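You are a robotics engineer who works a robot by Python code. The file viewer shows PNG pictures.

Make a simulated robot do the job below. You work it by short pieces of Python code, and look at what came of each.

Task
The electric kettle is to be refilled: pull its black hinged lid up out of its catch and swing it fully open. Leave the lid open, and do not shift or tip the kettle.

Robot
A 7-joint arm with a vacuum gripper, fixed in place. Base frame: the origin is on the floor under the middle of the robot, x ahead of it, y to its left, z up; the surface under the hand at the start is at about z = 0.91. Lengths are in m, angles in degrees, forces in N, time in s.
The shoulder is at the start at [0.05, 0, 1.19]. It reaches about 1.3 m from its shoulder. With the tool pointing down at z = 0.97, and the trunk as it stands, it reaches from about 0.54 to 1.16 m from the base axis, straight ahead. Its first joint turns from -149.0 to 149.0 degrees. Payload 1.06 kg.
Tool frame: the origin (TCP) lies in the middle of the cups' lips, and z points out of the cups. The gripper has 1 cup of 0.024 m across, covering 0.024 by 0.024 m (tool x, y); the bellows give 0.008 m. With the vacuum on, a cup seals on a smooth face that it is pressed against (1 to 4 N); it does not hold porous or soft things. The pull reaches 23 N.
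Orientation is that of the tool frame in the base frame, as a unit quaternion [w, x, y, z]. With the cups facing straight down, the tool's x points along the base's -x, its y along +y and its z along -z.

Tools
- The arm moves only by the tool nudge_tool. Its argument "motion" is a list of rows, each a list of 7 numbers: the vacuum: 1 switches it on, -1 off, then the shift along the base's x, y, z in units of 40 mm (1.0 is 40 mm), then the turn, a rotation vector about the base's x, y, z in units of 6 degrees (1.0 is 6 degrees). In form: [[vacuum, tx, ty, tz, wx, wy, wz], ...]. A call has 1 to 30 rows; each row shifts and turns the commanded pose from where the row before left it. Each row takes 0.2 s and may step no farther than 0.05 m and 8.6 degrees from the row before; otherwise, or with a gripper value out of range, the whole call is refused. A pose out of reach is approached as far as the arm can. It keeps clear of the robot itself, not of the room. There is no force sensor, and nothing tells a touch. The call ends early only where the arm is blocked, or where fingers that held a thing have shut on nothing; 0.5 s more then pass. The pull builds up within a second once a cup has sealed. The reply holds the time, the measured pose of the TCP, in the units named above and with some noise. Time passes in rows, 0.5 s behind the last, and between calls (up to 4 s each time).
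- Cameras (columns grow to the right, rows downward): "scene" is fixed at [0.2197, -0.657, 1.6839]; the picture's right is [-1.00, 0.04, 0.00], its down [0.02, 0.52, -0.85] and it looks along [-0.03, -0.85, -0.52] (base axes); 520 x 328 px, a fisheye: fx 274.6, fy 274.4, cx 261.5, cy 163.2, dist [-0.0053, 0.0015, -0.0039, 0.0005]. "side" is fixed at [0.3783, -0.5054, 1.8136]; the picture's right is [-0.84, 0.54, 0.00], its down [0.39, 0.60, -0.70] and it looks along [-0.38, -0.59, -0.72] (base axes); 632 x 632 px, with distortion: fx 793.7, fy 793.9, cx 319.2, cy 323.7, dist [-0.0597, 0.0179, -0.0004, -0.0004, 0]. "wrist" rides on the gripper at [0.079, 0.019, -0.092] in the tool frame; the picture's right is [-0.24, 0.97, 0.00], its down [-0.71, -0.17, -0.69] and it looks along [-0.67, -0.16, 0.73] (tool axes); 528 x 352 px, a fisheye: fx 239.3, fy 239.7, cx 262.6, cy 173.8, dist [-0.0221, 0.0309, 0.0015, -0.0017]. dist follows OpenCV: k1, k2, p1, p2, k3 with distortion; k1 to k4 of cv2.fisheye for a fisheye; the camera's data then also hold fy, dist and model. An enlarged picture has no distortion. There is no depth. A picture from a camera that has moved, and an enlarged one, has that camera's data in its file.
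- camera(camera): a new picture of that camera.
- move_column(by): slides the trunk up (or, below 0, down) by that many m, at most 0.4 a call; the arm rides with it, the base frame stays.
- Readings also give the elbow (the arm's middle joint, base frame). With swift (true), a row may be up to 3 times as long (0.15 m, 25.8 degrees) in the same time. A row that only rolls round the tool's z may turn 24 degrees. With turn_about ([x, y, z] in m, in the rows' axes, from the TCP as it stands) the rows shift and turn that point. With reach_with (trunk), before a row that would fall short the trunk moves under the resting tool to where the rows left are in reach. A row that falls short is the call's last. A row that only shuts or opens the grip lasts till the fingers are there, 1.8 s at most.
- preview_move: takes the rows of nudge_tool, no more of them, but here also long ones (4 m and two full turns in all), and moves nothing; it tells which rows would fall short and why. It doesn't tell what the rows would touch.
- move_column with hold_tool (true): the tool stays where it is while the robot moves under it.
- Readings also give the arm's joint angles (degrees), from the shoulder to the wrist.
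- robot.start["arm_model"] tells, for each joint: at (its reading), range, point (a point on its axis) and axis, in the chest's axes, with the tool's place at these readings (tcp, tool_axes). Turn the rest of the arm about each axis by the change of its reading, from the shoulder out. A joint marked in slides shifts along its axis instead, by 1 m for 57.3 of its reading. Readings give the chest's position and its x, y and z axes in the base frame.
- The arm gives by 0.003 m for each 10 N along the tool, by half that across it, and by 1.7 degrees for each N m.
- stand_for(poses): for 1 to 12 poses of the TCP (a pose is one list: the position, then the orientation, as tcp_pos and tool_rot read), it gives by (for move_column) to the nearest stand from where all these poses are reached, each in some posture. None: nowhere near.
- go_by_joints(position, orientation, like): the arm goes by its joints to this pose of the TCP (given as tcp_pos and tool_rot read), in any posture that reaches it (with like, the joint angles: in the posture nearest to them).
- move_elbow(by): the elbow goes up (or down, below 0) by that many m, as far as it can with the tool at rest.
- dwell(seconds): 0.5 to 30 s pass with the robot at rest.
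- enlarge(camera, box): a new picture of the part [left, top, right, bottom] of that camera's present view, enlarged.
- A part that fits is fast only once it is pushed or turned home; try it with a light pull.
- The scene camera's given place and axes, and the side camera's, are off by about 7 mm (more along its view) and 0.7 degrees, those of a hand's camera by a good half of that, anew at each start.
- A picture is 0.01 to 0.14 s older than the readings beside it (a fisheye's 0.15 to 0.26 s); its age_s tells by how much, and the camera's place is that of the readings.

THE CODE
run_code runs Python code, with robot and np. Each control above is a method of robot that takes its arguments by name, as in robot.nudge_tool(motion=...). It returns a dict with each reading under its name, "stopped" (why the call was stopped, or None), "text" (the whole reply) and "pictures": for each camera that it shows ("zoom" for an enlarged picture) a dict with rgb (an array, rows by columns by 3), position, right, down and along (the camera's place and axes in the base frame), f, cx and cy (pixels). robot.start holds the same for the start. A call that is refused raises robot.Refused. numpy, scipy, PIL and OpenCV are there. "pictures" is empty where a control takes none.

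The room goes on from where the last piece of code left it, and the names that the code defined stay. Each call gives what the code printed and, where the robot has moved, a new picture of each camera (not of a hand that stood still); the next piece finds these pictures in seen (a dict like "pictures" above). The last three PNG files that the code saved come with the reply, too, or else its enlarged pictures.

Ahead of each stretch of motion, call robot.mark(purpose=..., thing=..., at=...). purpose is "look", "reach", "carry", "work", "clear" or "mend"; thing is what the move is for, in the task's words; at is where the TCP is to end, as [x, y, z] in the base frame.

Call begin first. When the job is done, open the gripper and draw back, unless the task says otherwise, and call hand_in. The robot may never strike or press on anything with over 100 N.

Request:
begin()

```text
The code runs in /workdir/runs/start0.
clock: 0.0
tcp_pos: [-0.1429, -0.9288, 1.3842]
tool_rot: [0.0, 0.0, 1.0, -0.001]
joint angles: [101.7, 112.2, 15.6, 15.6, 0.0, -112.2, -101.7]
elbow: [-0.1257, -0.838, 1.5399]
trunk travel left (down, up): [-0.685, 0.025]
chest position: [-0.0001, 0.0002, 1.1904]
chest axes: [[1.0, 0.0, 0.0], [0.0, 1.0, 0.0001], [0.0, -0.0001, 1.0]]
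at 0 s; pictures: scene, wrist, side
```

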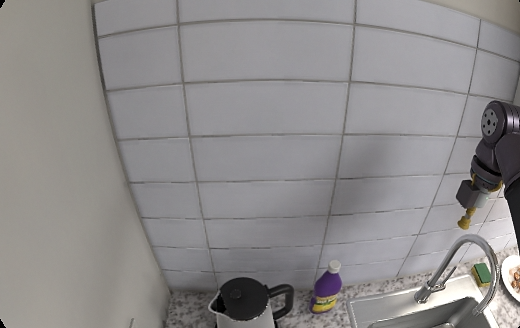

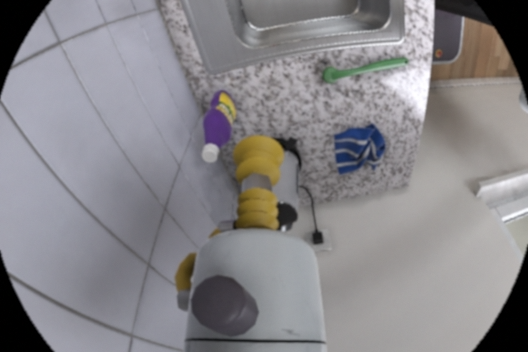

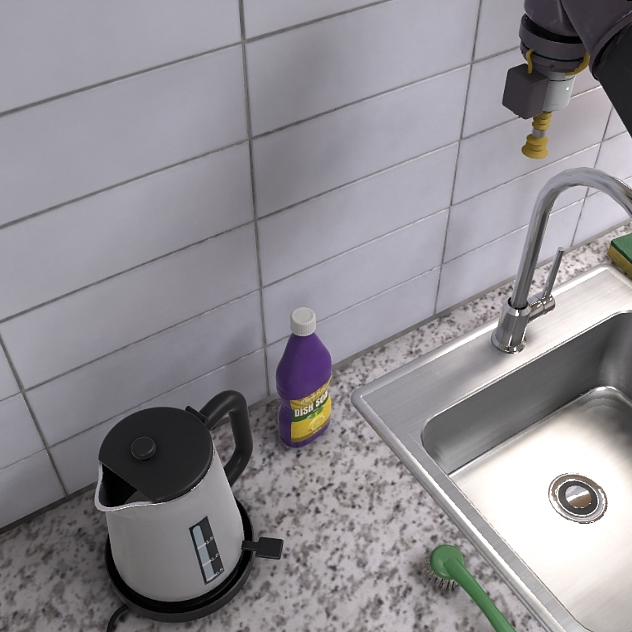

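```python
from PIL import Image
print(robot.start.keys())
print(robot.start['arm_model'])
for k,v in robot.start['pictures'].items():
    print(k,{a:b for a,b in v.items() if a!='rgb'})
z1=robot.enlarge(camera='side',box=[80,375,280,575])
z2=robot.enlarge(camera='scene',box=[195,248,315,328])
for z,n in((z1,'z1'),(z2,'z2')):
    p=z['pictures']['zoom']
    print(z['text'])
    print({a:b for a,b in p.items() if a!='rgb'},p['rgb'].shape)
    Image.fromarray(p['rgb']).save(n+'.png')
```

```text
dict_keys(['stopped', 'text', 'clock', 'tcp_pos', 'tool_rot', 'joint angles', 'elbow', 'trunk travel left (down, up)', 'chest position', 'chest axes', 'pictures', 'arm_model'])
{'at': [101.74, 112.15, 15.59, 15.59, 0.0, -112.15, -101.74], 'range': [[-147.0, 147.0], [38.0, 138.0], [0.0, 18.0], [0.0, 18.0], [-164.0, 164.0], [-115.0, 115.0], [-172.0, 172.0]], 'point': [[0.05, 0.0001, -0.1299], [0.0501, 0.0002, 0.0001], [-0.0691, -0.573, 0.2385], [-0.1241, -0.8378, 0.3486], [-0.1241, -0.8378, 0.3486], [-0.143, -0.9285, 0.3863], [-0.143, -0.9285, 0.3213]], 'axis': [[0.0, -0.0001, -1.0], [-0.9791, 0.2035, 0.0], [-0.1885, -0.9068, 0.3772], [-0.1885, -0.9068, 0.3772], [-0.1885, -0.9068, 0.3772], [-0.9791, 0.2035, 0.0], [-0.0001, -0.0001, -1.0]], 'slides': [False, False, True, True, False, False, False], 'tcp': [-0.143, -0.9285, 0.1933], 'tool_axes': [[-1.0, 0.0, 0.0001], [0.0, 1.0, -0.0001], [-0.0001, -0.0001, -1.0]]}
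scene {'position': array([ 0.2197, -0.657 ,  1.6839]), 'right': array([-0.9992,  0.0395,  0.    ]), 'down': array([ 0.0205,  0.5203, -0.8538]), 'along': array([-0.0337, -0.8531, -0.5207]), 'f': 274.6, 'cx': 261.5, 'cy': 163.2, 'fy': 274.4, 'dist': array([-0.0053,  0.0015, -0.0039,  0.0005]), 'model': 'fisheye', 'age_s': 0.22}
wrist {'position': array([-0.2215, -0.9093,  1.4751]), 'right': array([2.345e-01, 9.722e-01, 5.000e-04]), 'down': array([ 0.7076, -0.171 ,  0.6856]), 'along': array([ 0.6666, -0.1604, -0.7279]), 'f': 239.3, 'cx': 262.6, 'cy': 173.8, 'fy': 239.7, 'dist': array([-0.0221,  0.0309,  0.0015, -0.0017]), 'model': 'fisheye', 'age_s': 0.222}
side {'position': array([ 0.3783, -0.5054,  1.8136]), 'right': array([-0.8397,  0.543 ,  0.    ]), 'down': array([ 0.3894,  0.6021, -0.697 ]), 'along': array([-0.3785, -0.5853, -0.7171]), 'f': 793.7, 'cx': 319.2, 'cy': 323.7, 'fy': 793.9, 'dist': array([-0.0597,  0.0179, -0.0004, -0.0004,  0.    ]), 'model': 'radial', 'age_s': 0.041}
3.12 times; it has an f, cx and cy of its own
{'position': array([ 0.3783, -0.5054,  1.8136]), 'right': array([-0.8397,  0.543 ,  0.    ]), 'down': array([ 0.3894,  0.6021, -0.697 ]), 'along': array([-0.3785, -0.5853, -0.7171]), 'f': 2474.1, 'cx': 754.0, 'cy': -160.0, 'age_s': 0.041} (632, 632, 3)
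3.71 times; it has an f, cx and cy of its own
{'position': array([ 0.2197, -0.657 ,  1.6839]), 'right': array([-0.9992,  0.0395,  0.    ]), 'down': array([ 0.0205,  0.5203, -0.8538]), 'along': array([-0.0337, -0.8531, -0.5207]), 'f': 1019.5, 'cx': 289.1, 'cy': -261.9, 'age_s': 0.22} (520, 520, 3)
at 0 s; pictures: z1.png, z2.png
```

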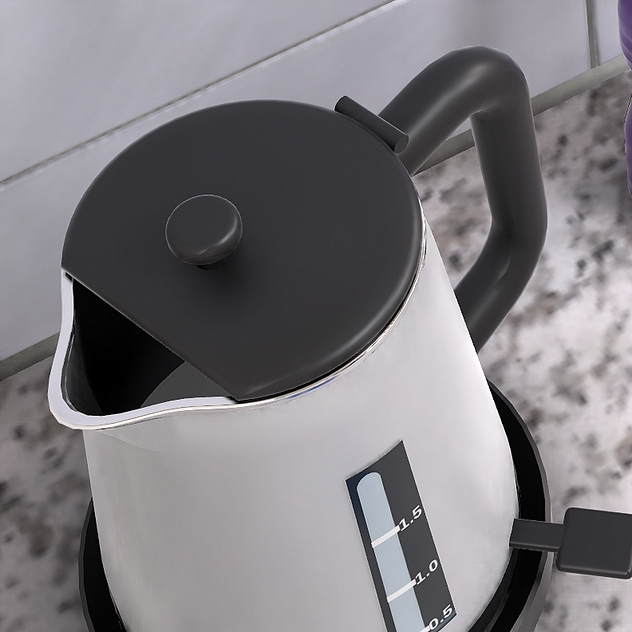

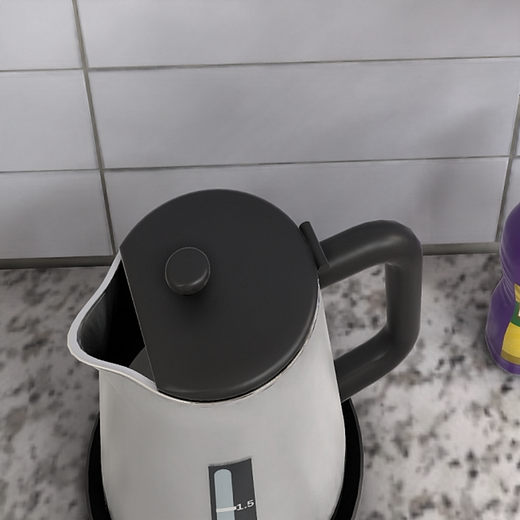

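```python
Z1=z1['pictures']['zoom'];Z2=z2['pictures']['zoom']
A=robot.enlarge(camera='side',box=[90,390,222,522])['pictures']['zoom']
B=robot.enlarge(camera='scene',box=[208,268,280,328])['pictures']['zoom']
C=robot.enlarge(camera='wrist',box=[225,120,335,250])['pictures']['zoom']
for p,n in((A,'A'),(B,'B'),(C,'C')):
    print({a:b for a,b in p.items() if a!='rgb'},p['rgb'].shape)
    im=Image.fromarray(((p['rgb']/255.)**0.7*255).astype('uint8'))
    im.resize((im.width*2,im.height*2),Image.LANCZOS).save(n+'.png')
```

```text
{'position': array([ 0.3783, -0.5054,  1.8136]), 'right': array([-0.8397,  0.543 ,  0.    ]), 'down': array([ 0.3894,  0.6021, -0.697 ]), 'along': array([-0.3785, -0.5853, -0.7171]), 'f': 3748.7, 'cx': 1091.5, 'cy': -313.1, 'age_s': 0.041} (632, 632, 3)
{'position': array([ 0.2197, -0.657 ,  1.6839]), 'right': array([-0.9992,  0.0395,  0.    ]), 'down': array([ 0.0205,  0.5203, -0.8538]), 'along': array([-0.0337, -0.8531, -0.5207]), 'f': 1712.5, 'cx': 387.4, 'cy': -682.3, 'age_s': 0.22} (520, 520, 3)
{'position': array([-0.2215, -0.9093,  1.4751]), 'right': array([2.345e-01, 9.722e-01, 5.000e-04]), 'down': array([ 0.7076, -0.171 ,  0.6856]), 'along': array([ 0.6666, -0.1604, -0.7279]), 'f': 914.4, 'cx': 190.6, 'cy': 216.0, 'age_s': 0.222} (528, 528, 3)
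at 0 s; pictures: A.png, B.png, C.png
```

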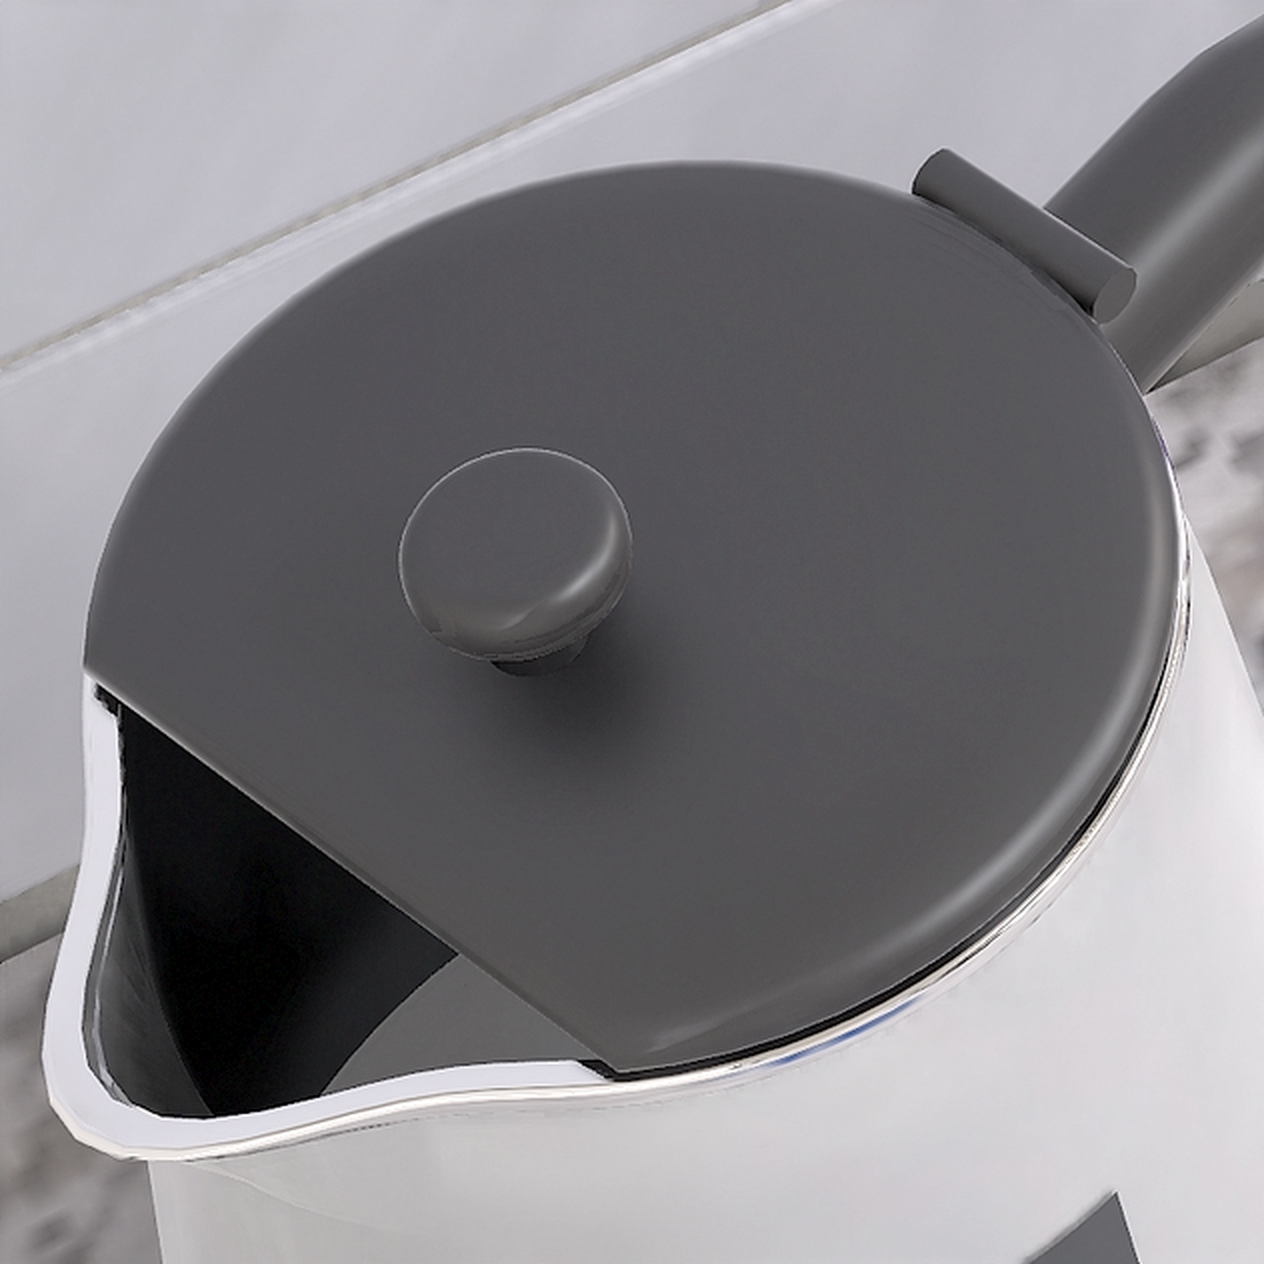

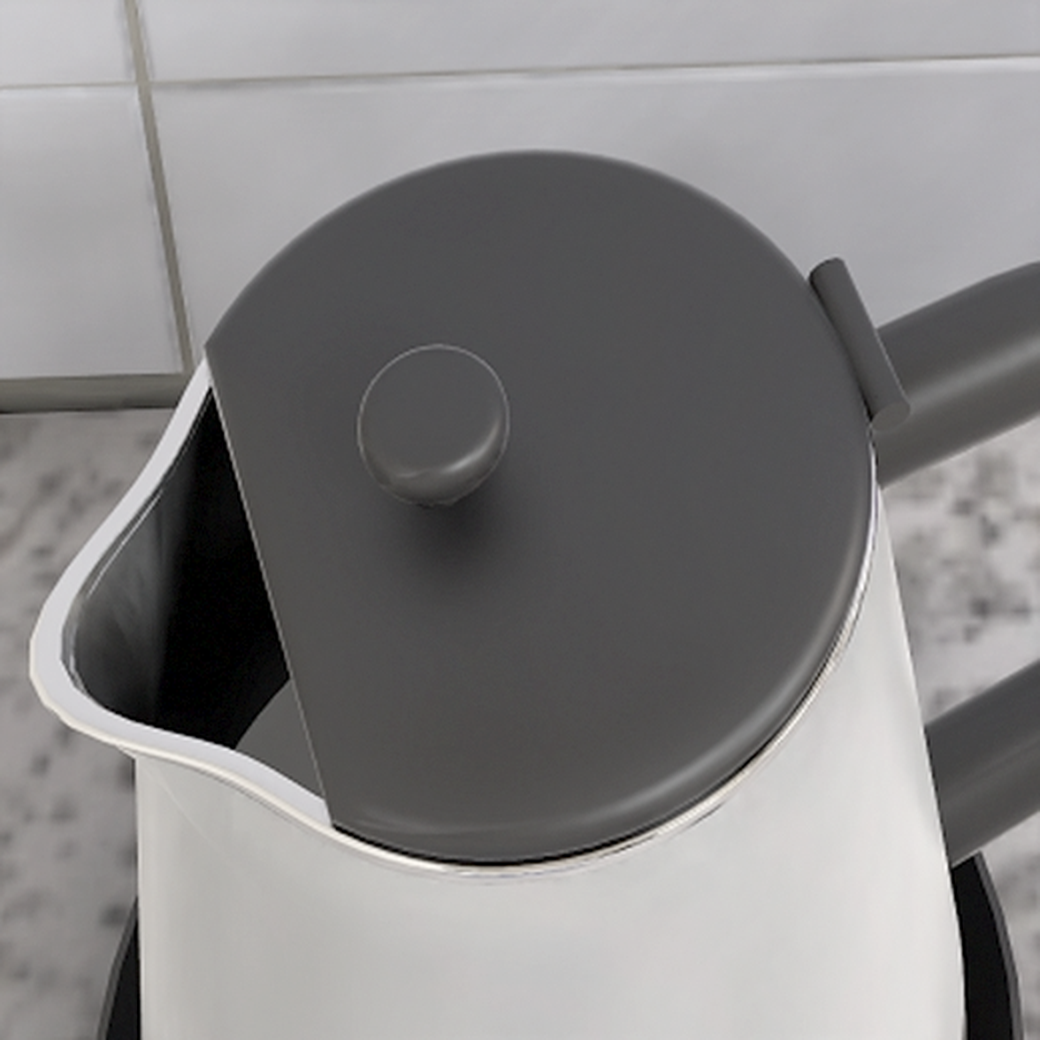

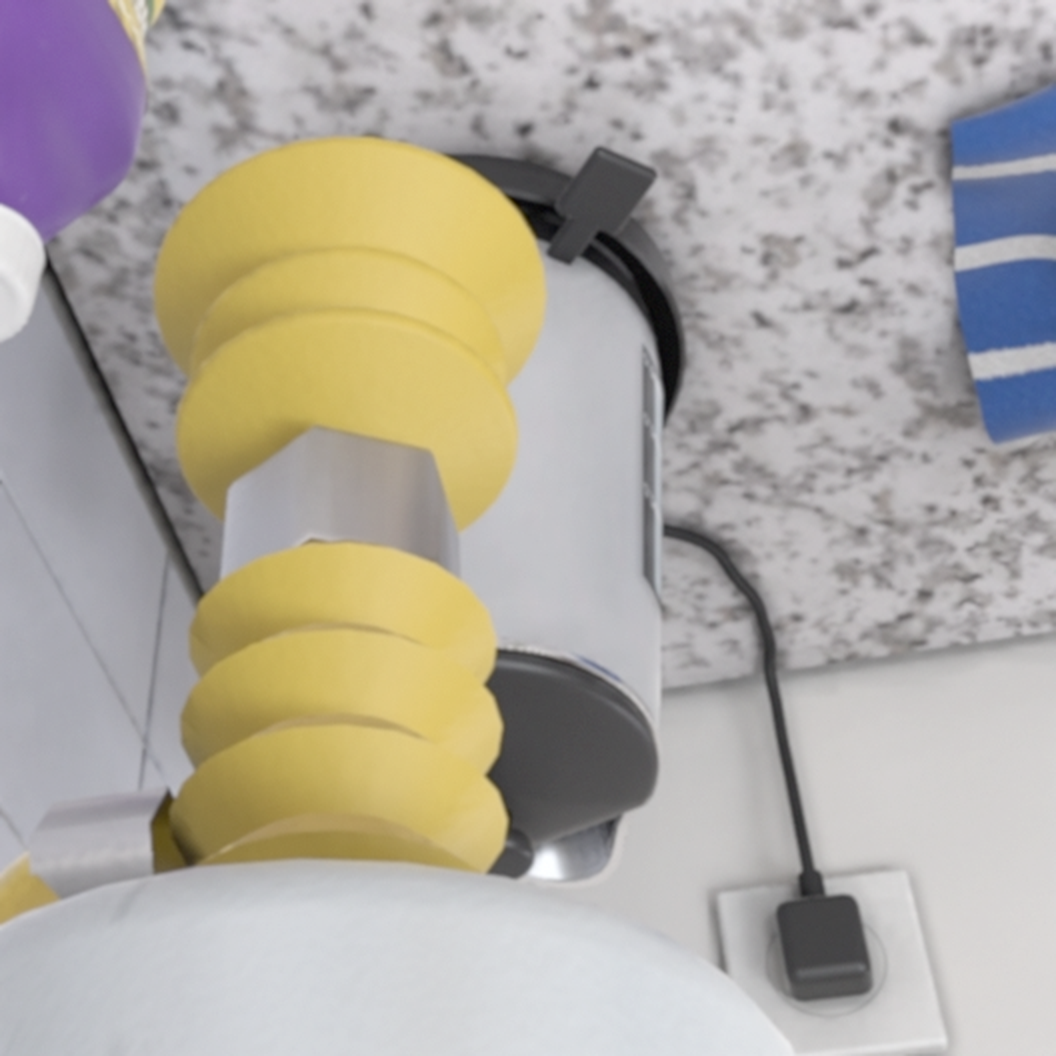

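```python
np.set_printoptions(precision=4,suppress=True,linewidth=150)
def ray(p,u,v,s=1):
    u=(u+.5)/s-.5; v=(v+.5)/s-.5
    d=p['along']+p['right']*(u-p['cx'])/p['f']+p['down']*(v-p['cy'])/p['f']
    return np.array(p['position']),d/np.linalg.norm(d)
def tri(rs):
    M=np.zeros((3,3));b=np.zeros(3)
    for o,d in rs:
        P=np.eye(3)-np.outer(d,d);M+=P;b+=P@o
    x=np.linalg.solve(M,b)
    return x,[float(np.round(np.linalg.norm(np.cross(x-o,d)),4)) for o,d in rs]
def proj(p,X,s=1):
    d=np.asarray(X)-p['position'];z=d@p['along']
    return (np.stack([p['cx']+p['f']*(d@p['right'])/z,p['cy']+p['f']*(d@p['down'])/z],-1)+.5)*s-.5
pts={'knob':((512,535),(433,410)),'hfar':((930,172),(827,275)),'hnear':((1115,295),(892,417)),'cfar':((86,668),(207,349)),'cnear':((612,1068),(332,822))}
for k,(a,b) in pts.items():
    print(k,tri([ray(A,*a,2),ray(B,*b,2)]))
print(tri([ray(A,612,1068,2),ray(B,332,822,2),ray(C,648,803,2)]))
D=robot.enlarge(camera='side',box=[470,30,620,180])['pictures']['zoom']
E=robot.enlarge(camera='scene',box=[435,165,505,235])['pictures']['zoom']
for p,n in((D,'D'),(E,'E')):
    print(proj(p,robot.start['tcp_pos']))
    Image.fromarray(p['rgb']).save(n+'.png')
```

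```text
knob (array([ 0.2674, -1.0017,  1.1333]), [0.0083, 0.0083])
hfar (array([ 0.1995, -1.0415,  1.107 ]), [0.0093, 0.0093])
hnear (array([ 0.1899, -1.0121,  1.1096]), [0.009, 0.009])
cfar (array([ 0.3107, -1.0332,  1.1033]), [0.0082, 0.0082])
cnear (array([ 0.2827, -0.9476,  1.1127]), [0.0088, 0.0088])
(array([ 0.2829, -0.9416,  1.123 ]), [0.009, 0.0089, 0.0004])
[276.5697 537.3781]
[136.1057 329.4778]
at 0 s; pictures: D.png, E.png
```

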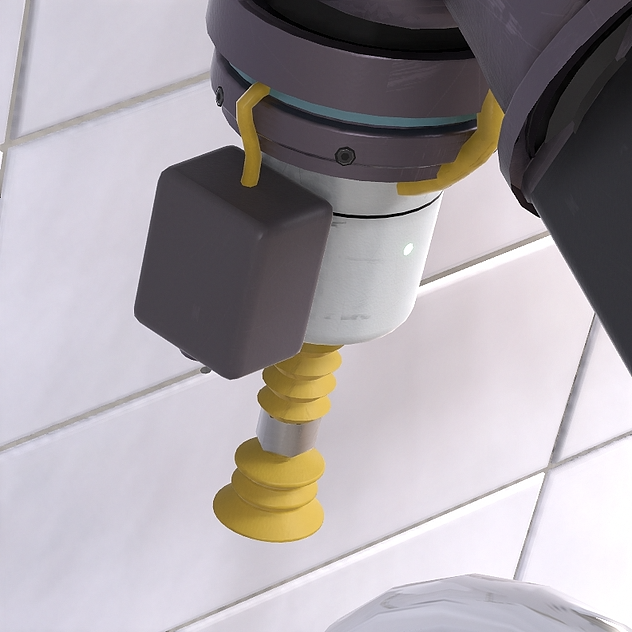

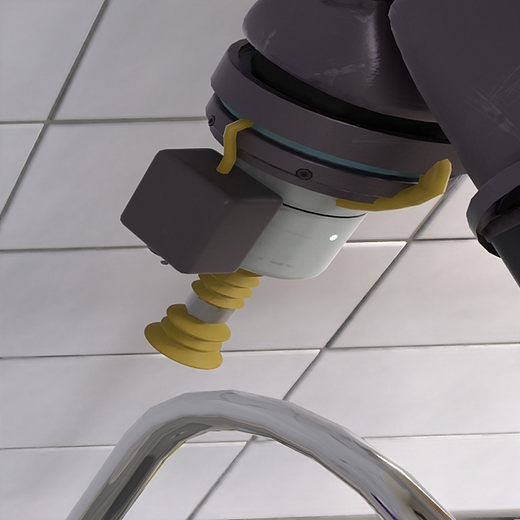

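```python
import cv2
S0=robot.enlarge(camera='side',box=[0,0,632,632])['pictures']['zoom']
N0=robot.enlarge(camera='scene',box=[180,130,400,328])['pictures']['zoom']
N1=robot.enlarge(camera='scene',box=[320,130,520,328])['pictures']['zoom']
W0=robot.enlarge(camera='wrist',box=[130,0,400,270])['pictures']['zoom']
for p,n in((N0,'N0'),(N1,'N1'),(W0,'W0')):
    print({a:b for a,b in p.items() if a in('f','cx','cy')},p['rgb'].shape)
    im=Image.fromarray(p['rgb'])
    im.resize((im.width*2,im.height*2),Image.LANCZOS).save(n+'.png')
print(proj(E,[-0.2215, -0.9093,  1.4751]),proj(D,[-0.2215, -0.9093,  1.4751]))
```

```text
{'f': 521.4, 'cx': 183.3, 'cy': 94.2} (520, 520, 3)
{'f': 223.7, 'cx': 40.1, 'cy': 40.1} (520, 520, 3)
{'f': 330.3, 'cx': 257.6, 'cy': 354.3} (528, 528, 3)
[506.5333 182.9723] [688.7424 113.3425]
at 0 s; pictures: N0.png, N1.png, W0.png
```

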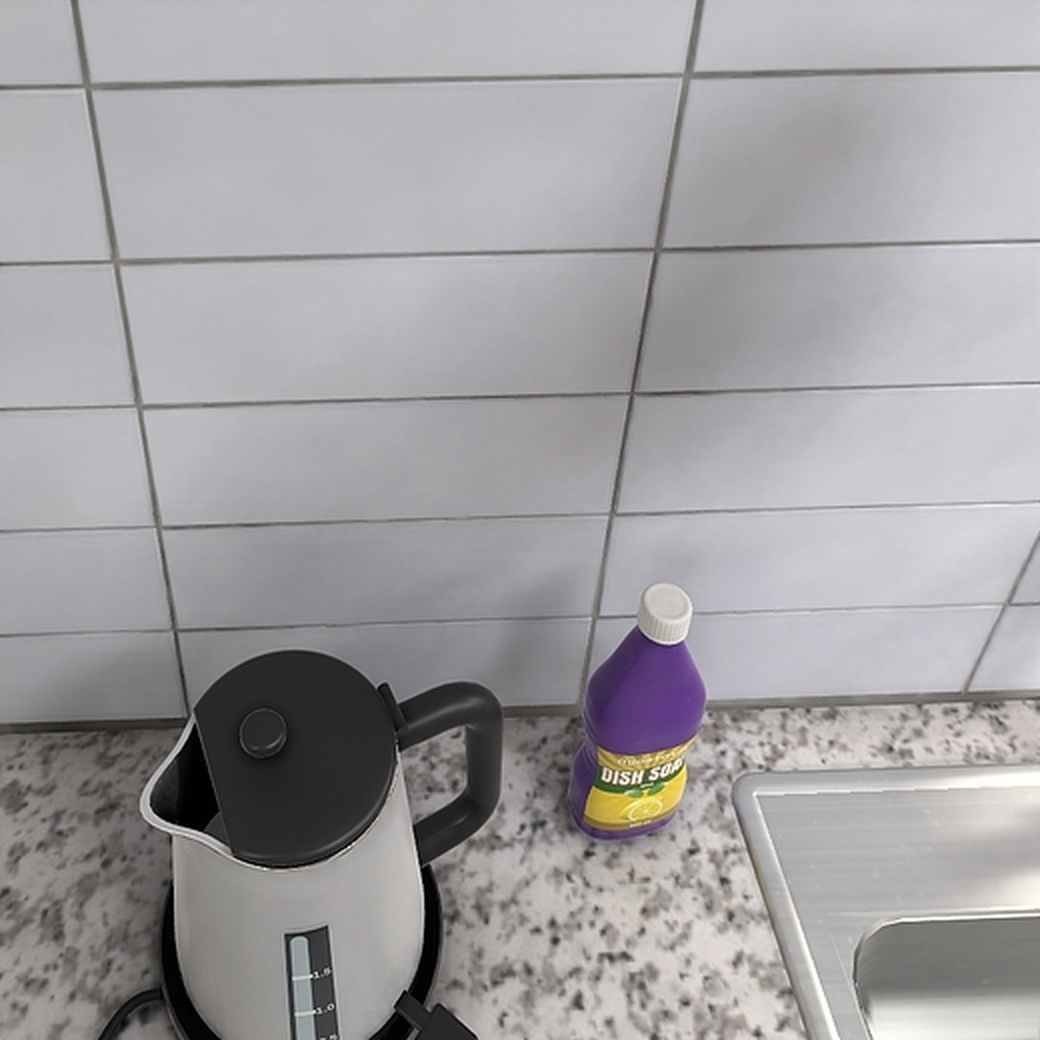

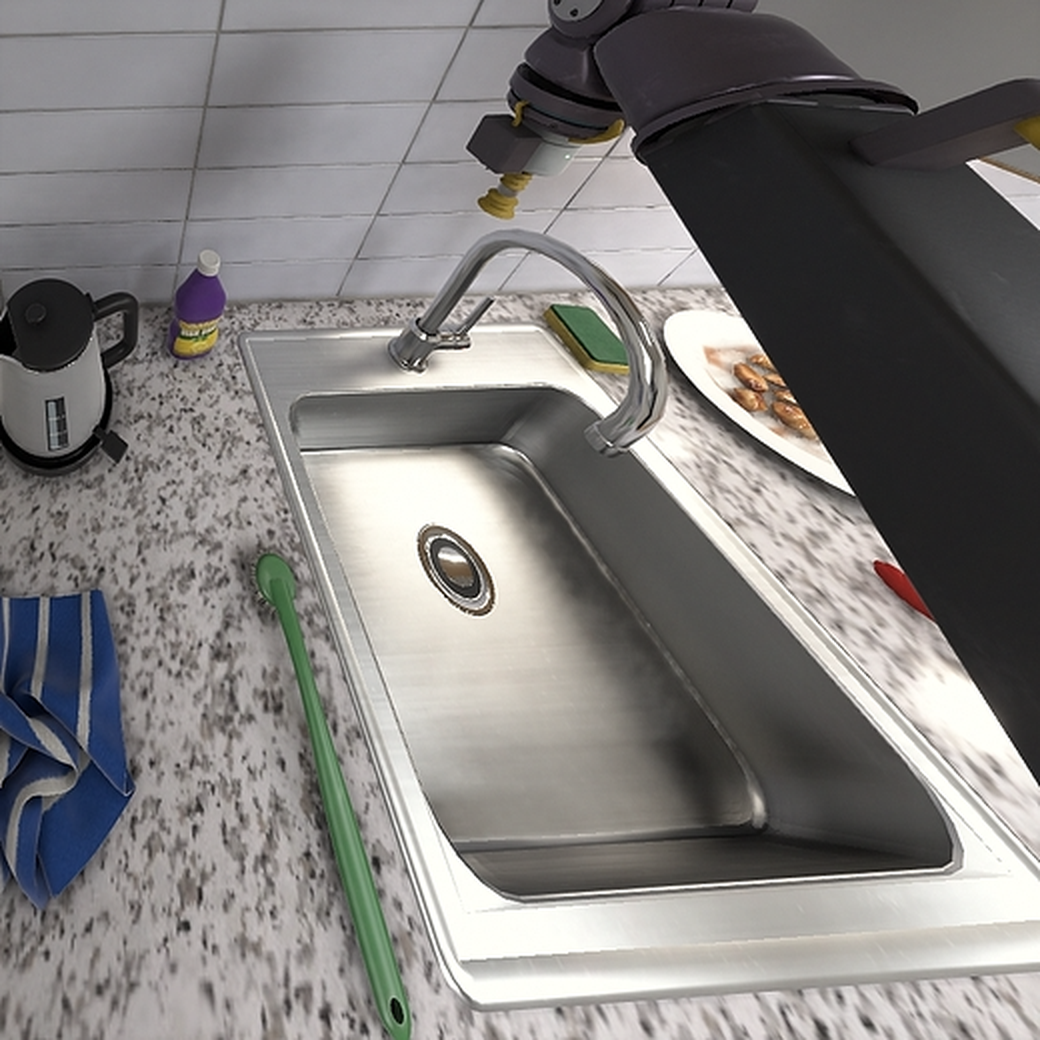

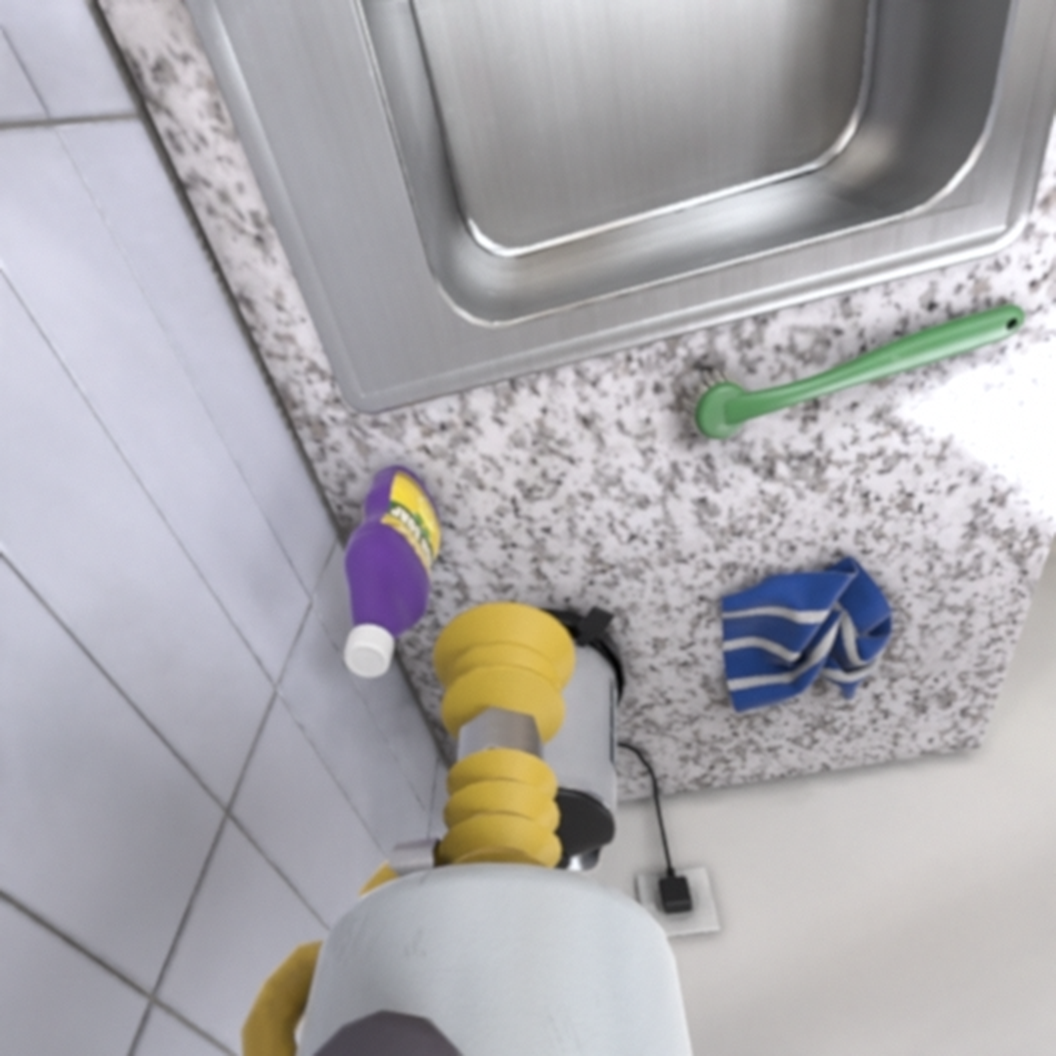

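```python
N2=robot.enlarge(camera='scene',box=[230,190,440,328])['pictures']['zoom']
W1=robot.enlarge(camera='wrist',box=[190,40,380,230])['pictures']['zoom']
def rect(p,xs,ys,z=0.91):
    X,Y=np.meshgrid(xs,ys);P=np.stack([X,Y,np.full_like(X,z)],-1)
    uv=proj(p,P).astype('float32')
    return cv2.remap(p['rgb'],uv[...,0],uv[...,1],cv2.INTER_CUBIC)
xs=np.arange(0.45,-0.25,-0.001);ys=np.arange(-1.2,-0.6,0.001)
Rr=[rect(p,xs,ys) for p in (S0,N2,W1,N1)]
Image.fromarray(np.vstack([np.hstack(Rr[:2]),np.hstack(Rr[2:])])).save('r.png')
im=Image.fromarray(S0['rgb']);im.resize((1264,1264),Image.LANCZOS).save('S0.png')
```

```text
at 0 s; pictures: r.png, S0.png
```

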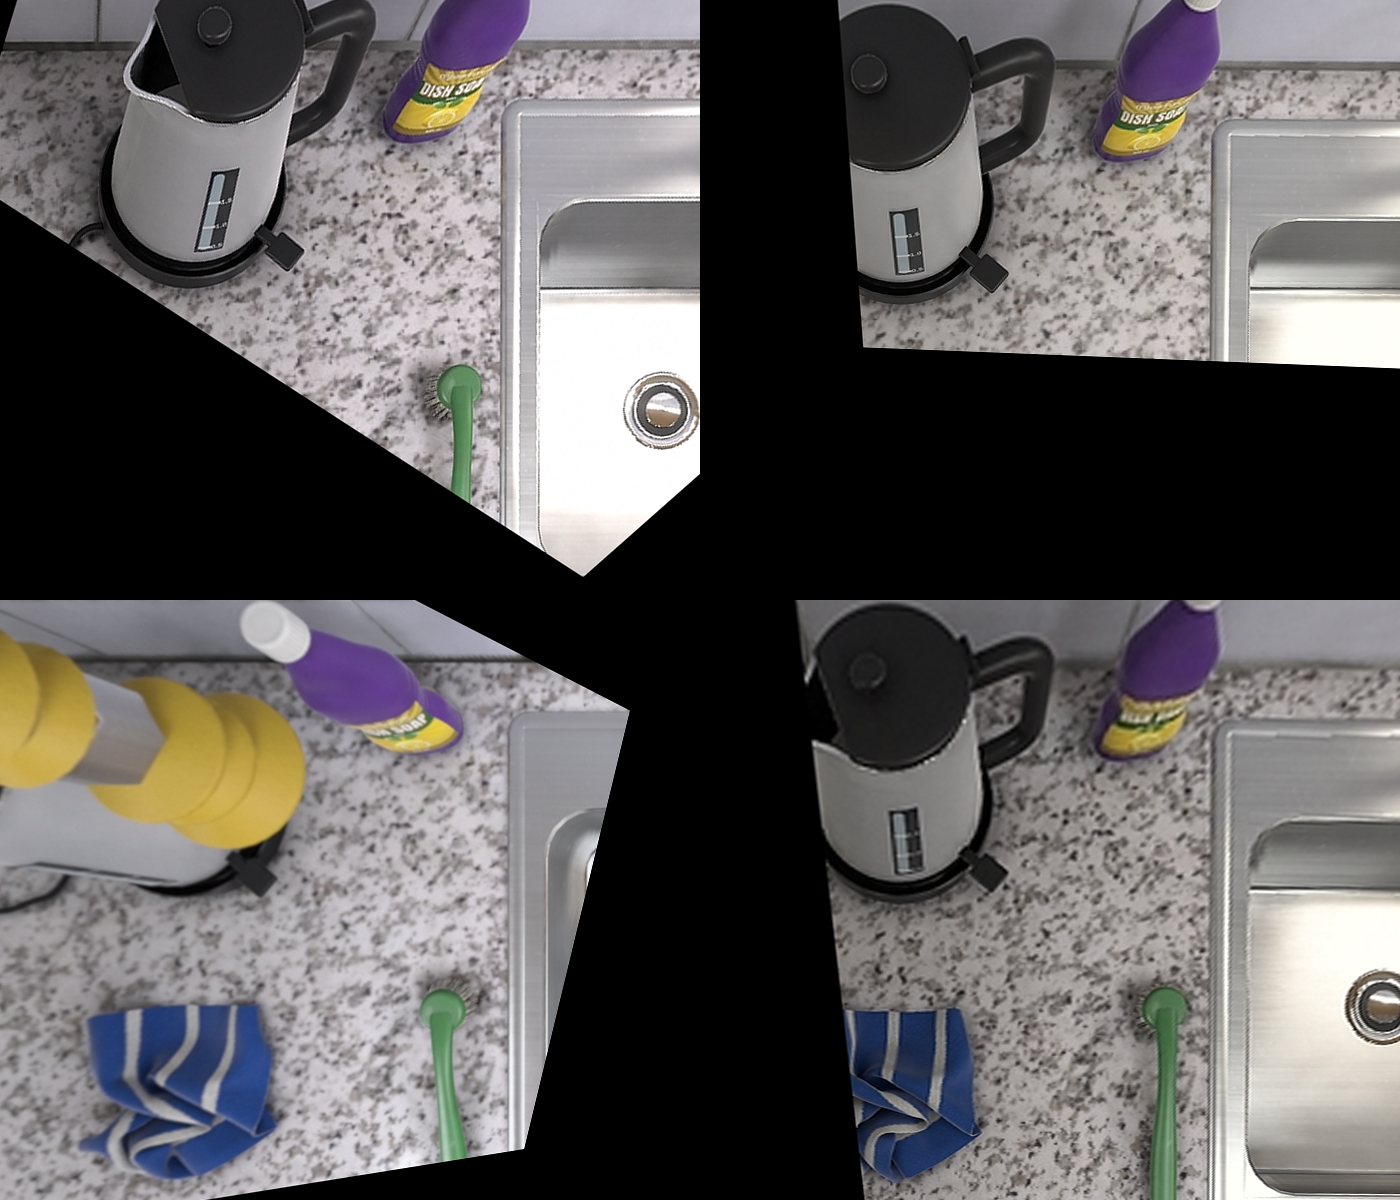

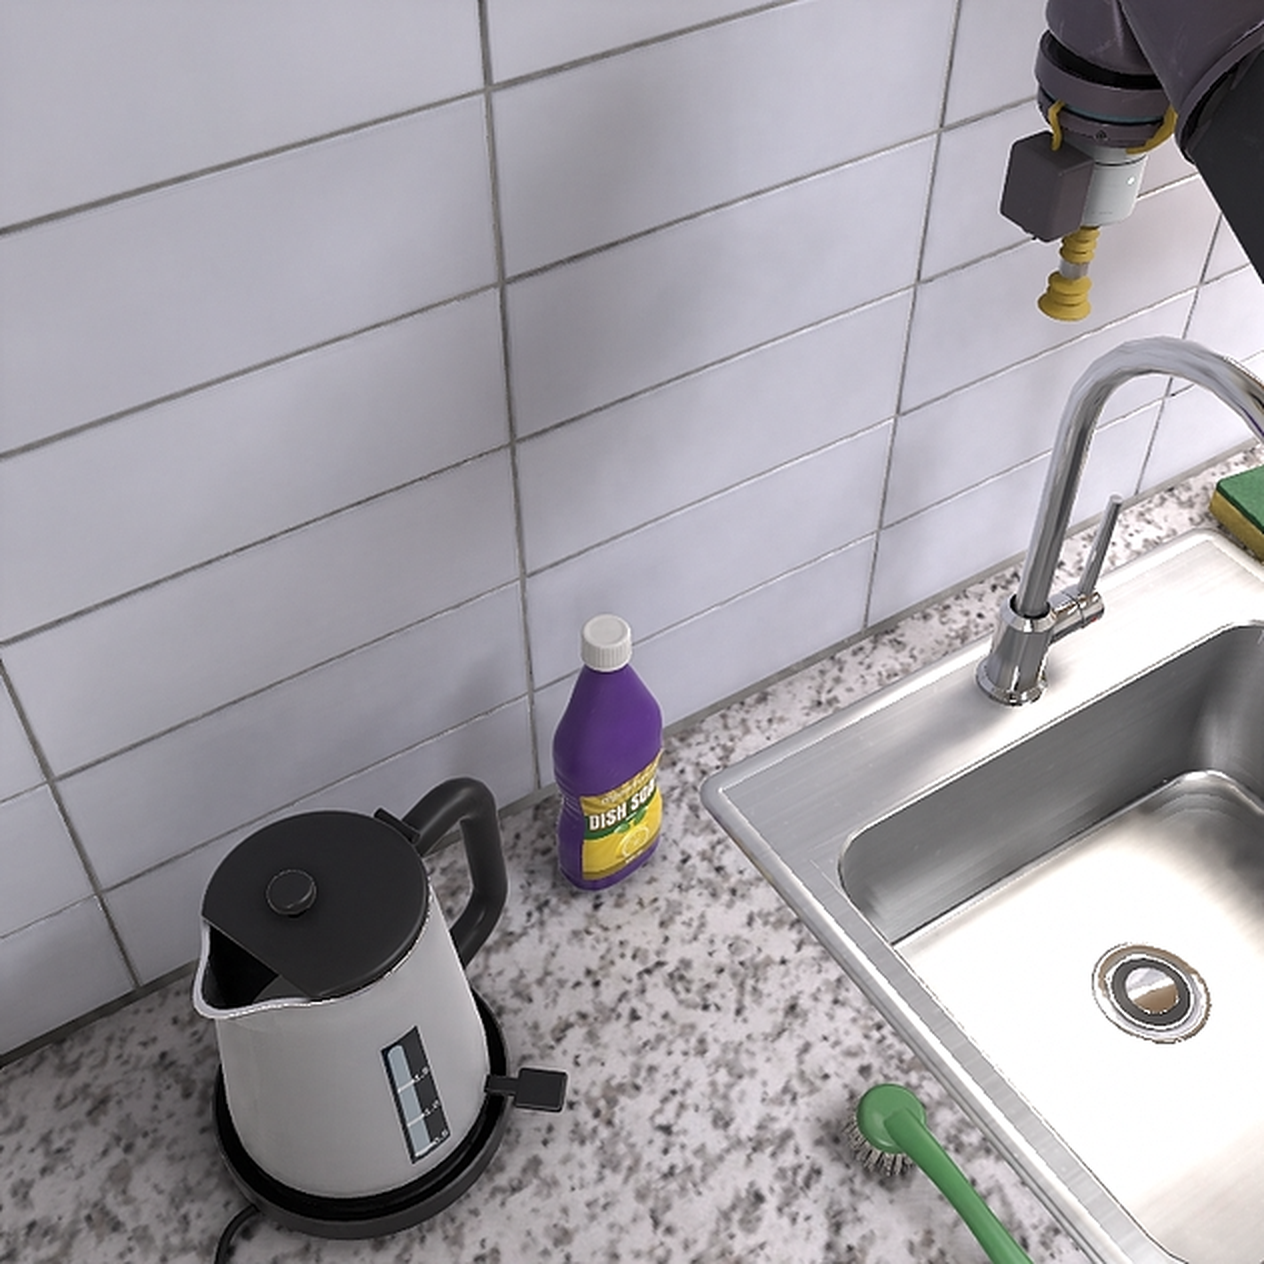

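```python
from scipy.optimize import least_squares
from scipy.spatial.transform import Rotation as Rot
def Rm(p):
    M=np.stack([p['right'],p['down'],p['along']],1);U,_,Vt=np.linalg.svd(M);return U@Vt
for p in (A,D,S0,Z1):p['cam']='side'
for p in (B,E,N0,N1,N2,Z2):p['cam']='scene'
for p in (C,W0,W1):p['cam']='wrist'
def ob(p,u,v,s=1,sig=1.0): return (p,(u+.5)/s-.5,(v+.5)/s-.5,sig)
feats={} # name: (obs, kind)
for k,(a,b) in pts.items(): feats[k]=([ob(A,*a,2,3),ob(B,*b,2,2)],None)
feats['cnear'][0].append(ob(C,648,803,2,2))
t_s={'01':(100,893),'02':(51,781),'11':(531,692),'12':(523,577),'13':(513,443),'14':(502,284),'15':(489,90),'21':(879,531),'22':(896,416),'23':(916,284),'24':(940,130)}
t_n={'01':(176,629),'02':(160,527),'11':(596,617),'12':(612,514),'13':(633,393),'14':(658,249),'15':(689,73),'21':(1006,604)}
t_w={'11':(311,603),'12':(276,688),'13':(228,812),'14':(152,997),'21':(52,122)}
t_n1={'22':(377,214),'23':(402,163),'24':(432,101)}
for k in t_s:
    o=[ob(S0,*t_s[k],2,.7)]
    for d,p in((t_n,N0),(t_w,W0),(t_n1,N1)):
        if k in d:o.append(ob(p,*d[k],2,.7))
    feats['t'+k]=(o,'wall')
feats['t24'][0].append(ob(E,47,121,1,2))
feats['t32']=([ob(D,547,470,1,2),ob(E,322,348,1,2)],'wall')
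feats['tcp0']=([ob(D,268.5,510,1,2),ob(E,183.5,346,1,1.5)],np.array(robot.start['tcp_pos']))
feats['led']=([ob(D,408,248,1,1),ob(E,333,238,1,1)],None)
feats['screw']=([ob(D,345,156,1,1),ob(E,304,174,1,1)],None)
feats['cap']=([ob(S0,606,632,2,1),ob(N0,667,603,2,1),ob(W0,367,658,2,1)],None)
g=[cv2.GaussianBlur(cv2.cvtColor(r,cv2.COLOR_RGB2GRAY).astype('float32'),(0,0),1.5) for r in Rr]
def match(g0,g1,u,v,h=20,w=32):
    T=g0[v-h:v+h+1,u-h:u+h+1];y0=max(0,v-h-w);x0=max(0,u-h-w)
    I=g1[y0:v+h+w+1,x0:u+h+w+1]
    m=cv2.matchTemplate(I,T,cv2.TM_CCOEFF_NORMED);_,mx,_,(i,j)=cv2.minMaxLoc(m)
    if mx<0.8 or i in(0,m.shape[1]-1) or j in(0,m.shape[0]-1):return None
    dx=.5*(m[j,i-1]-m[j,i+1])/(m[j,i-1]-2*m[j,i]+m[j,i+1]);dy=.5*(m[j-1,i]-m[j+1,i])/(m[j-1,i]-2*m[j,i]+m[j+1,i])
    return x0+i+h+dx,y0+j+h+dy
for (u,v) in [(340,180),(400,180),(460,180),(340,240),(400,240),(460,240),(280,320),(340,310),(400,310),(460,310),(330,370),(380,400),(540,75),(620,75)]:
    o=[(S0,*proj(S0,[0.45-u*.001,-1.2+v*.001,0.91]),.5)]
    for i,p in ((1,N2),(2,W1),(3,N1)):
        m=match(g[0],g[i],u,v)
        if m:o.append((p,*proj(p,[0.45-m[0]*.001,-1.2+m[1]*.001,0.91]),.5))
    if len(o)>1:feats[f'g{u}_{v}']=(o,'counter')
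cams=['side','scene','wrist']
def corr(p,cal=None):
    c=(CAL if cal is None else cal)[p['cam']];R=Rm(p);R2=R@Rot.from_rotvec(c[3:]).as_matrix()
    q=dict(p);q['position']=p['position']+R@c[:3];q['right'],q['down'],q['along']=R2.T
    return q
def BA():
    global CAL,PT,PL
    names=list(feats)
    X0=[tri([ray(p,u,v) for p,u,v,s in feats[n][0]])[0] if not isinstance(feats[n][1],np.ndarray) else feats[n][1] for n in names]
    pics={id(p):p for n in names for p,_,_,_ in feats[n][0]}
    def res(x,verbose=False):
        cal={c:x[6*i:6*i+6] for i,c in enumerate(cams)};pl=x[18:21];X=x[21:].reshape(-1,3)
        cp={i:corr(p,cal) for i,p in pics.items()};r=[]
        for c in cams:
            k=.55 if c=='wrist' else 1
            r+=list(cal[c]/(k*np.array([.005,.005,.009,.009,.009,.009])))
        r.append((pl[0]-.91)/.005)
        for n,P in zip(names,X):
            o,kind=feats[n];n0=len(r)
            for p,u,v,s in o:r+=list((proj(cp[id(p)],P)-[u,v])/s)
            if isinstance(kind,np.ndarray):r+=list((P-kind)/.0006)
            elif kind=='counter':r.append((P[2]-pl[0])/.0003)
            elif kind=='wall':r.append((P[1]-pl[1]-pl[2]*P[0])/.0005)
            if verbose and n[0] not in 'gt' or verbose and (n[:3]=='tcp' or np.abs(r[n0:]).max()>2):print(n,P,np.round(np.abs(r[n0:]).max(),1))
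        P=dict(zip(names,X))
        r.append((P['cfar'][2]-P['cnear'][2])/.001);r.append((P['hfar'][2]-P['hnear'][2])/.001)
        return np.array(r)
    s=least_squares(res,np.r_[np.zeros(18),.91,-1.14,0,np.ravel(X0)],x_scale=.01)
    res(s.x,True)
    CAL={c:s.x[6*i:6*i+6] for i,c in enumerate(cams)};PL=s.x[18:21];PT=dict(zip(names,s.x[21:].reshape(-1,3)))
    cov=np.linalg.inv(s.jac.T@s.jac);print(CAL,PL,s.cost,len(s.fun)-len(s.x),'sd knob',np.sqrt(np.diag(cov))[21:24])
BA()
```

```text
knob [ 0.2772 -0.9986  1.1436] 1.3
hfar [ 0.211  -1.0392  1.1172] 1.9
hnear [ 0.2007 -1.0116  1.1171] 1.4
cfar [ 0.3208 -1.0262  1.1197] 1.4
cnear [ 0.2924 -0.9478  1.1198] 5.8
t21 [-0.2572 -1.1565  1.0118] 6.1
t32 [-0.5565 -1.1548  1.1268] 2.6
tcp0 [-0.1429 -0.9287  1.3842] 1.3
led [-0.1385 -0.9031  1.4636] 0.7
screw [-0.1072 -0.8982  1.4955] 0.8
cap [ 0.0332 -1.0809  1.1303] 0.6
g340_180 [ 0.1164 -1.0206  0.906 ] 2.0
g400_180 [ 0.0563 -1.0201  0.906 ] 2.4
g460_180 [-0.0036 -1.0195  0.9061] 3.1
g460_240 [-0.0035 -0.9594  0.9062] 2.7
g280_320 [ 0.1776 -0.8807  0.9061] 2.4
g340_310 [ 0.1164 -0.8898  0.9062] 3.4
g400_310 [ 0.0565 -0.8896  0.9064] 3.3
g460_310 [-0.0032 -0.8894  0.9065] 2.7
g330_370 [ 0.1351 -0.8325  0.9057] 23.1
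g380_400 [ 0.0799 -0.7992  0.9062] 5.3
g620_75 [-0.1604 -1.1339  0.9062] 8.7
{'side': array([ 0.0125,  0.0081, -0.0044,  0.0034, -0.0167,  0.0076]), 'scene': array([ 0.0039,  0.0002,  0.0004,  0.0149, -0.0286,  0.0048]), 'wrist': array([-0.0044,  0.0057,  0.0062, -0.0081, -0.0081,  0.0196])} [ 0.9061 -1.1583 -0.0065] 915.4811229231169 132 sd knob [0.0031 0.0034 0.0043]
at 0 s; pictures: none, as the robot has not moved
```

```python
nm={id(v):k for k,v in list(globals().items()) if isinstance(v,dict) and 'cam' in v and k!='p'}
for n,(o,k) in feats.items():
    print(n,[(nm[id(p)],np.round(proj(corr(p),PT[n])-[u,v],1).tolist()) for p,u,v,s in o])
```

```text
knob [('A', [3.5, 3.2]), ('B', [-1.3, -2.7])]
hfar [('A', [4.4, 4.7]), ('B', [-1.4, -3.7])]
hnear [('A', [4.2, 2.5]), ('B', [-1.8, -2.4])]
cfar [('A', [3.7, 2.8]), ('B', [-1.6, -2.7])]
cnear [('A', [4.3, -0.0]), ('B', [-5.2, -7.1]), ('C', [10.6, -11.5])]
t01 [('S0', [-0.1, 0.6]), ('N0', [0.4, -0.7])]
t02 [('S0', [0.2, 0.8]), ('N0', [0.2, -0.9])]
t11 [('S0', [0.8, 0.5]), ('N0', [-0.3, 0.1]), ('W0', [-0.7, 0.8])]
t12 [('S0', [0.5, 0.7]), ('N0', [0.3, 0.2]), ('W0', [-0.3, 1.0])]
t13 [('S0', [0.3, 0.2]), ('N0', [-0.3, 0.0]), ('W0', [-0.3, 0.1])]
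t14 [('S0', [0.3, -0.6]), ('N0', [-0.3, 0.1]), ('W0', [0.3, -0.2])]
t15 [('S0', [0.2, -0.8]), ('N0', [-0.4, 0.8])]
t21 [('S0', [1.3, 2.2]), ('N0', [1.8, 3.6]), ('W0', [-4.2, 3.5])]
t22 [('S0', [-0.1, -0.2]), ('N1', [-0.0, 0.4])]
t23 [('S0', [-0.1, -0.0]), ('N1', [0.1, 0.1])]
t24 [('S0', [-0.5, 0.0]), ('N1', [0.1, 0.2]), ('E', [1.5, -0.0])]
t32 [('D', [-3.8, -0.6]), ('E', [5.1, 2.8])]
tcp0 [('D', [1.9, -1.5]), ('E', [-2.0, 1.0])]
led [('D', [-0.0, -0.4]), ('E', [-0.1, 0.7])]
screw [('D', [-0.1, -0.4]), ('E', [0.0, 0.8])]
cap [('S0', [0.6, 0.1]), ('N0', [-0.4, -0.1]), ('W0', [-0.2, 0.2])]
g340_180 [('S0', [1.0, -0.2]), ('N2', [-0.2, -0.4]), ('W1', [0.2, 0.8]), ('N1', [0.1, 0.1])]
g400_180 [('S0', [1.2, 0.0]), ('N2', [-0.0, 0.3]), ('W1', [-0.7, 1.2]), ('N1', [0.2, 0.3])]
g460_180 [('S0', [1.4, 0.3]), ('N2', [0.3, 0.9]), ('W1', [-1.4, 1.5]), ('N1', [0.3, 0.6])]
g340_240 [('S0', [0.9, -0.3]), ('N2', [-0.9, -0.5]), ('W1', [0.4, -0.2]), ('N1', [-0.2, -0.0])]
g400_240 [('S0', [1.0, -0.1]), ('N2', [-0.7, 0.2]), ('W1', [-0.5, 0.2]), ('N1', [-0.2, 0.3])]
g460_240 [('S0', [1.1, 0.0]), ('N2', [-0.4, 0.9]), ('W1', [-1.4, 0.7]), ('N1', [-0.0, 0.6])]
g280_320 [('S0', [-0.6, -0.6]), ('W1', [1.1, -1.1]), ('N1', [-1.2, -0.7])]
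g340_310 [('S0', [0.7, -0.5]), ('N2', [-1.7, -0.6]), ('W1', [0.7, -1.4]), ('N1', [-0.6, -0.0])]
g400_310 [('S0', [0.7, -0.4]), ('N2', [-1.6, 0.1]), ('W1', [-0.3, -1.1]), ('N1', [-0.5, 0.3])]
g460_310 [('S0', [0.7, -0.2]), ('N2', [-1.2, 1.0]), ('W1', [-1.3, -0.5]), ('N1', [-0.5, 0.6])]
g330_370 [('S0', [-6.9, 1.4]), ('N2', [11.5, 2.8]), ('W1', [-1.0, 4.3]), ('N1', [-4.8, -1.7])]
g380_400 [('S0', [-1.8, 1.1]), ('N2', [2.7, -0.8]), ('W1', [0.6, -0.3]), ('N1', [-2.7, 0.4])]
g540_75 [('S0', [0.0, 0.0]), ('N2', [-0.1, -0.1]), ('N1', [0.1, 0.2])]
g620_75 [('S0', [-3.3, -2.5]), ('N2', [-2.4, -4.1]), ('W1', [4.3, -4.1]), ('N1', [-0.9, -1.6])]
at 0 s; pictures: none, as the robot has not moved
```

```python
for n in ('g330_370','g380_400','g620_75'):feats.pop(n)
BA()
for n,(o,k) in feats.items():
    print(n,[(nm[id(p)],np.round(proj(corr(p),PT[n])-[u,v],1).tolist()) for p,u,v,s in o])
print('handle top corner',tri([ray(corr(Z1),485,80),ray(corr(Z2),395,243)]))
print('tap top',tri([ray(corr(S0),1165,355,2),ray(corr(E),235,410)]))
```

```text
knob [ 0.2701 -0.9927  1.1479] 0.2
hfar [ 0.2048 -1.0309  1.1227] 0.6
hnear [ 0.1949 -1.0043  1.1227] 0.1
cfar [ 0.312  -1.0202  1.1229] 0.4
cnear [ 0.2849 -0.9432  1.123 ] 1.1
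tcp0 [-0.143  -0.9287  1.3842] 0.3
led [-0.149  -0.913   1.4559] 0.8
screw [-0.1222 -0.913   1.4847] 0.2
cap [ 0.0288 -1.0736  1.132 ] 0.4
{'side': array([ 0.0026,  0.0007,  0.0063, -0.0055,  0.0019, -0.    ]), 'scene': array([-0.0044, -0.0032,  0.0111, -0.0008, -0.0074, -0.0003]), 'wrist': array([-0.0008,  0.0022,  0.0039, -0.0024, -0.0022, -0.0015])} [ 0.9064 -1.1488 -0.004 ] 12.320872457224787 114 sd knob [0.0031 0.0034 0.0044]
knob [('A', [-0.5, -0.5]), ('B', [0.2, 0.4])]
hfar [('A', [1.4, 1.7]), ('B', [-0.4, -1.3])]
hnear [('A', [0.4, -0.2]), ('B', [-0.3, -0.0])]
cfar [('A', [0.5, -1.3]), ('B', [-0.7, 0.4])]
cnear [('A', [1.4, -0.7]), ('B', [-1.6, -0.8]), ('C', [1.1, -2.3])]
t01 [('S0', [-0.1, -0.2]), ('N0', [-0.1, 0.3])]
t02 [('S0', [0.3, -0.1]), ('N0', [-0.3, -0.0])]
t11 [('S0', [0.0, -0.2]), ('N0', [-0.6, -0.3]), ('W0', [-0.1, -0.6])]
t12 [('S0', [-0.0, 0.2]), ('N0', [0.3, 0.1]), ('W0', [-0.0, 0.3])]
t13 [('S0', [-0.1, -0.0]), ('N0', [-0.1, 0.3]), ('W0', [-0.4, 0.1])]
t14 [('S0', [-0.1, -0.5]), ('N0', [0.1, 0.5]), ('W0', [0.2, 0.0])]
t15 [('S0', [-0.2, -0.7]), ('N0', [0.0, 0.8])]
t21 [('S0', [-0.1, -0.2]), ('N0', [0.0, 0.2]), ('W0', [0.1, -0.0])]
t22 [('S0', [0.1, -0.2]), ('N1', [-0.3, 0.3])]
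t23 [('S0', [0.1, -0.0]), ('N1', [-0.1, 0.0])]
t24 [('S0', [-0.3, -0.1]), ('N1', [-0.0, 0.2]), ('E', [1.0, 0.1])]
t32 [('D', [-0.3, -0.6]), ('E', [0.1, 1.4])]
tcp0 [('D', [-0.6, 0.2]), ('E', [0.2, -0.2])]
led [('D', [0.1, 0.5]), ('E', [0.1, -0.8])]
screw [('D', [-0.0, -0.1]), ('E', [0.0, 0.2])]
cap [('S0', [0.1, 0.2]), ('N0', [0.1, 0.3]), ('W0', [-0.4, 0.4])]
g340_180 [('S0', [-0.1, 0.1]), ('N2', [0.0, -0.1]), ('W1', [0.0, -0.0]), ('N1', [0.1, 0.2])]
g400_180 [('S0', [-0.0, 0.1]), ('N2', [-0.0, -0.1]), ('W1', [-0.1, 0.0]), ('N1', [0.2, 0.2])]
g460_180 [('S0', [-0.0, 0.2]), ('N2', [-0.1, -0.1]), ('W1', [-0.0, -0.1]), ('N1', [0.1, 0.2])]
g340_240 [('S0', [0.0, 0.1]), ('N2', [-0.0, -0.1]), ('W1', [0.0, 0.0]), ('N1', [0.2, 0.1])]
g400_240 [('S0', [0.0, 0.1]), ('N2', [-0.0, -0.1]), ('W1', [-0.0, 0.0]), ('N1', [0.1, 0.2])]
g460_240 [('S0', [0.0, 0.1]), ('N2', [-0.0, -0.1]), ('W1', [0.0, 0.0]), ('N1', [0.2, 0.2])]
g280_320 [('S0', [-0.0, -0.0]), ('W1', [-0.0, 0.1]), ('N1', [0.1, 0.1])]
g340_310 [('S0', [0.0, 0.0]), ('N2', [0.0, -0.2]), ('W1', [0.1, 0.1]), ('N1', [0.2, 0.2])]
g400_310 [('S0', [0.0, 0.0]), ('N2', [-0.0, -0.2]), ('W1', [0.0, 0.0]), ('N1', [0.2, 0.2])]
g460_310 [('S0', [0.0, 0.1]), ('N2', [0.1, -0.1]), ('W1', [-0.0, 0.1]), ('N1', [0.1, 0.1])]
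g540_75 [('S0', [-0.0, 0.1]), ('N2', [-0.0, -0.1]), ('N1', [0.1, 0.1])]
handle top corner (array([ 0.1487, -1.0351,  1.0941]), [0.0008, 0.0008])
tap top (array([-0.5159, -1.1321,  1.0824]), [0.0089, 0.0089])
at 0 s; pictures: none, as the robot has not moved
```

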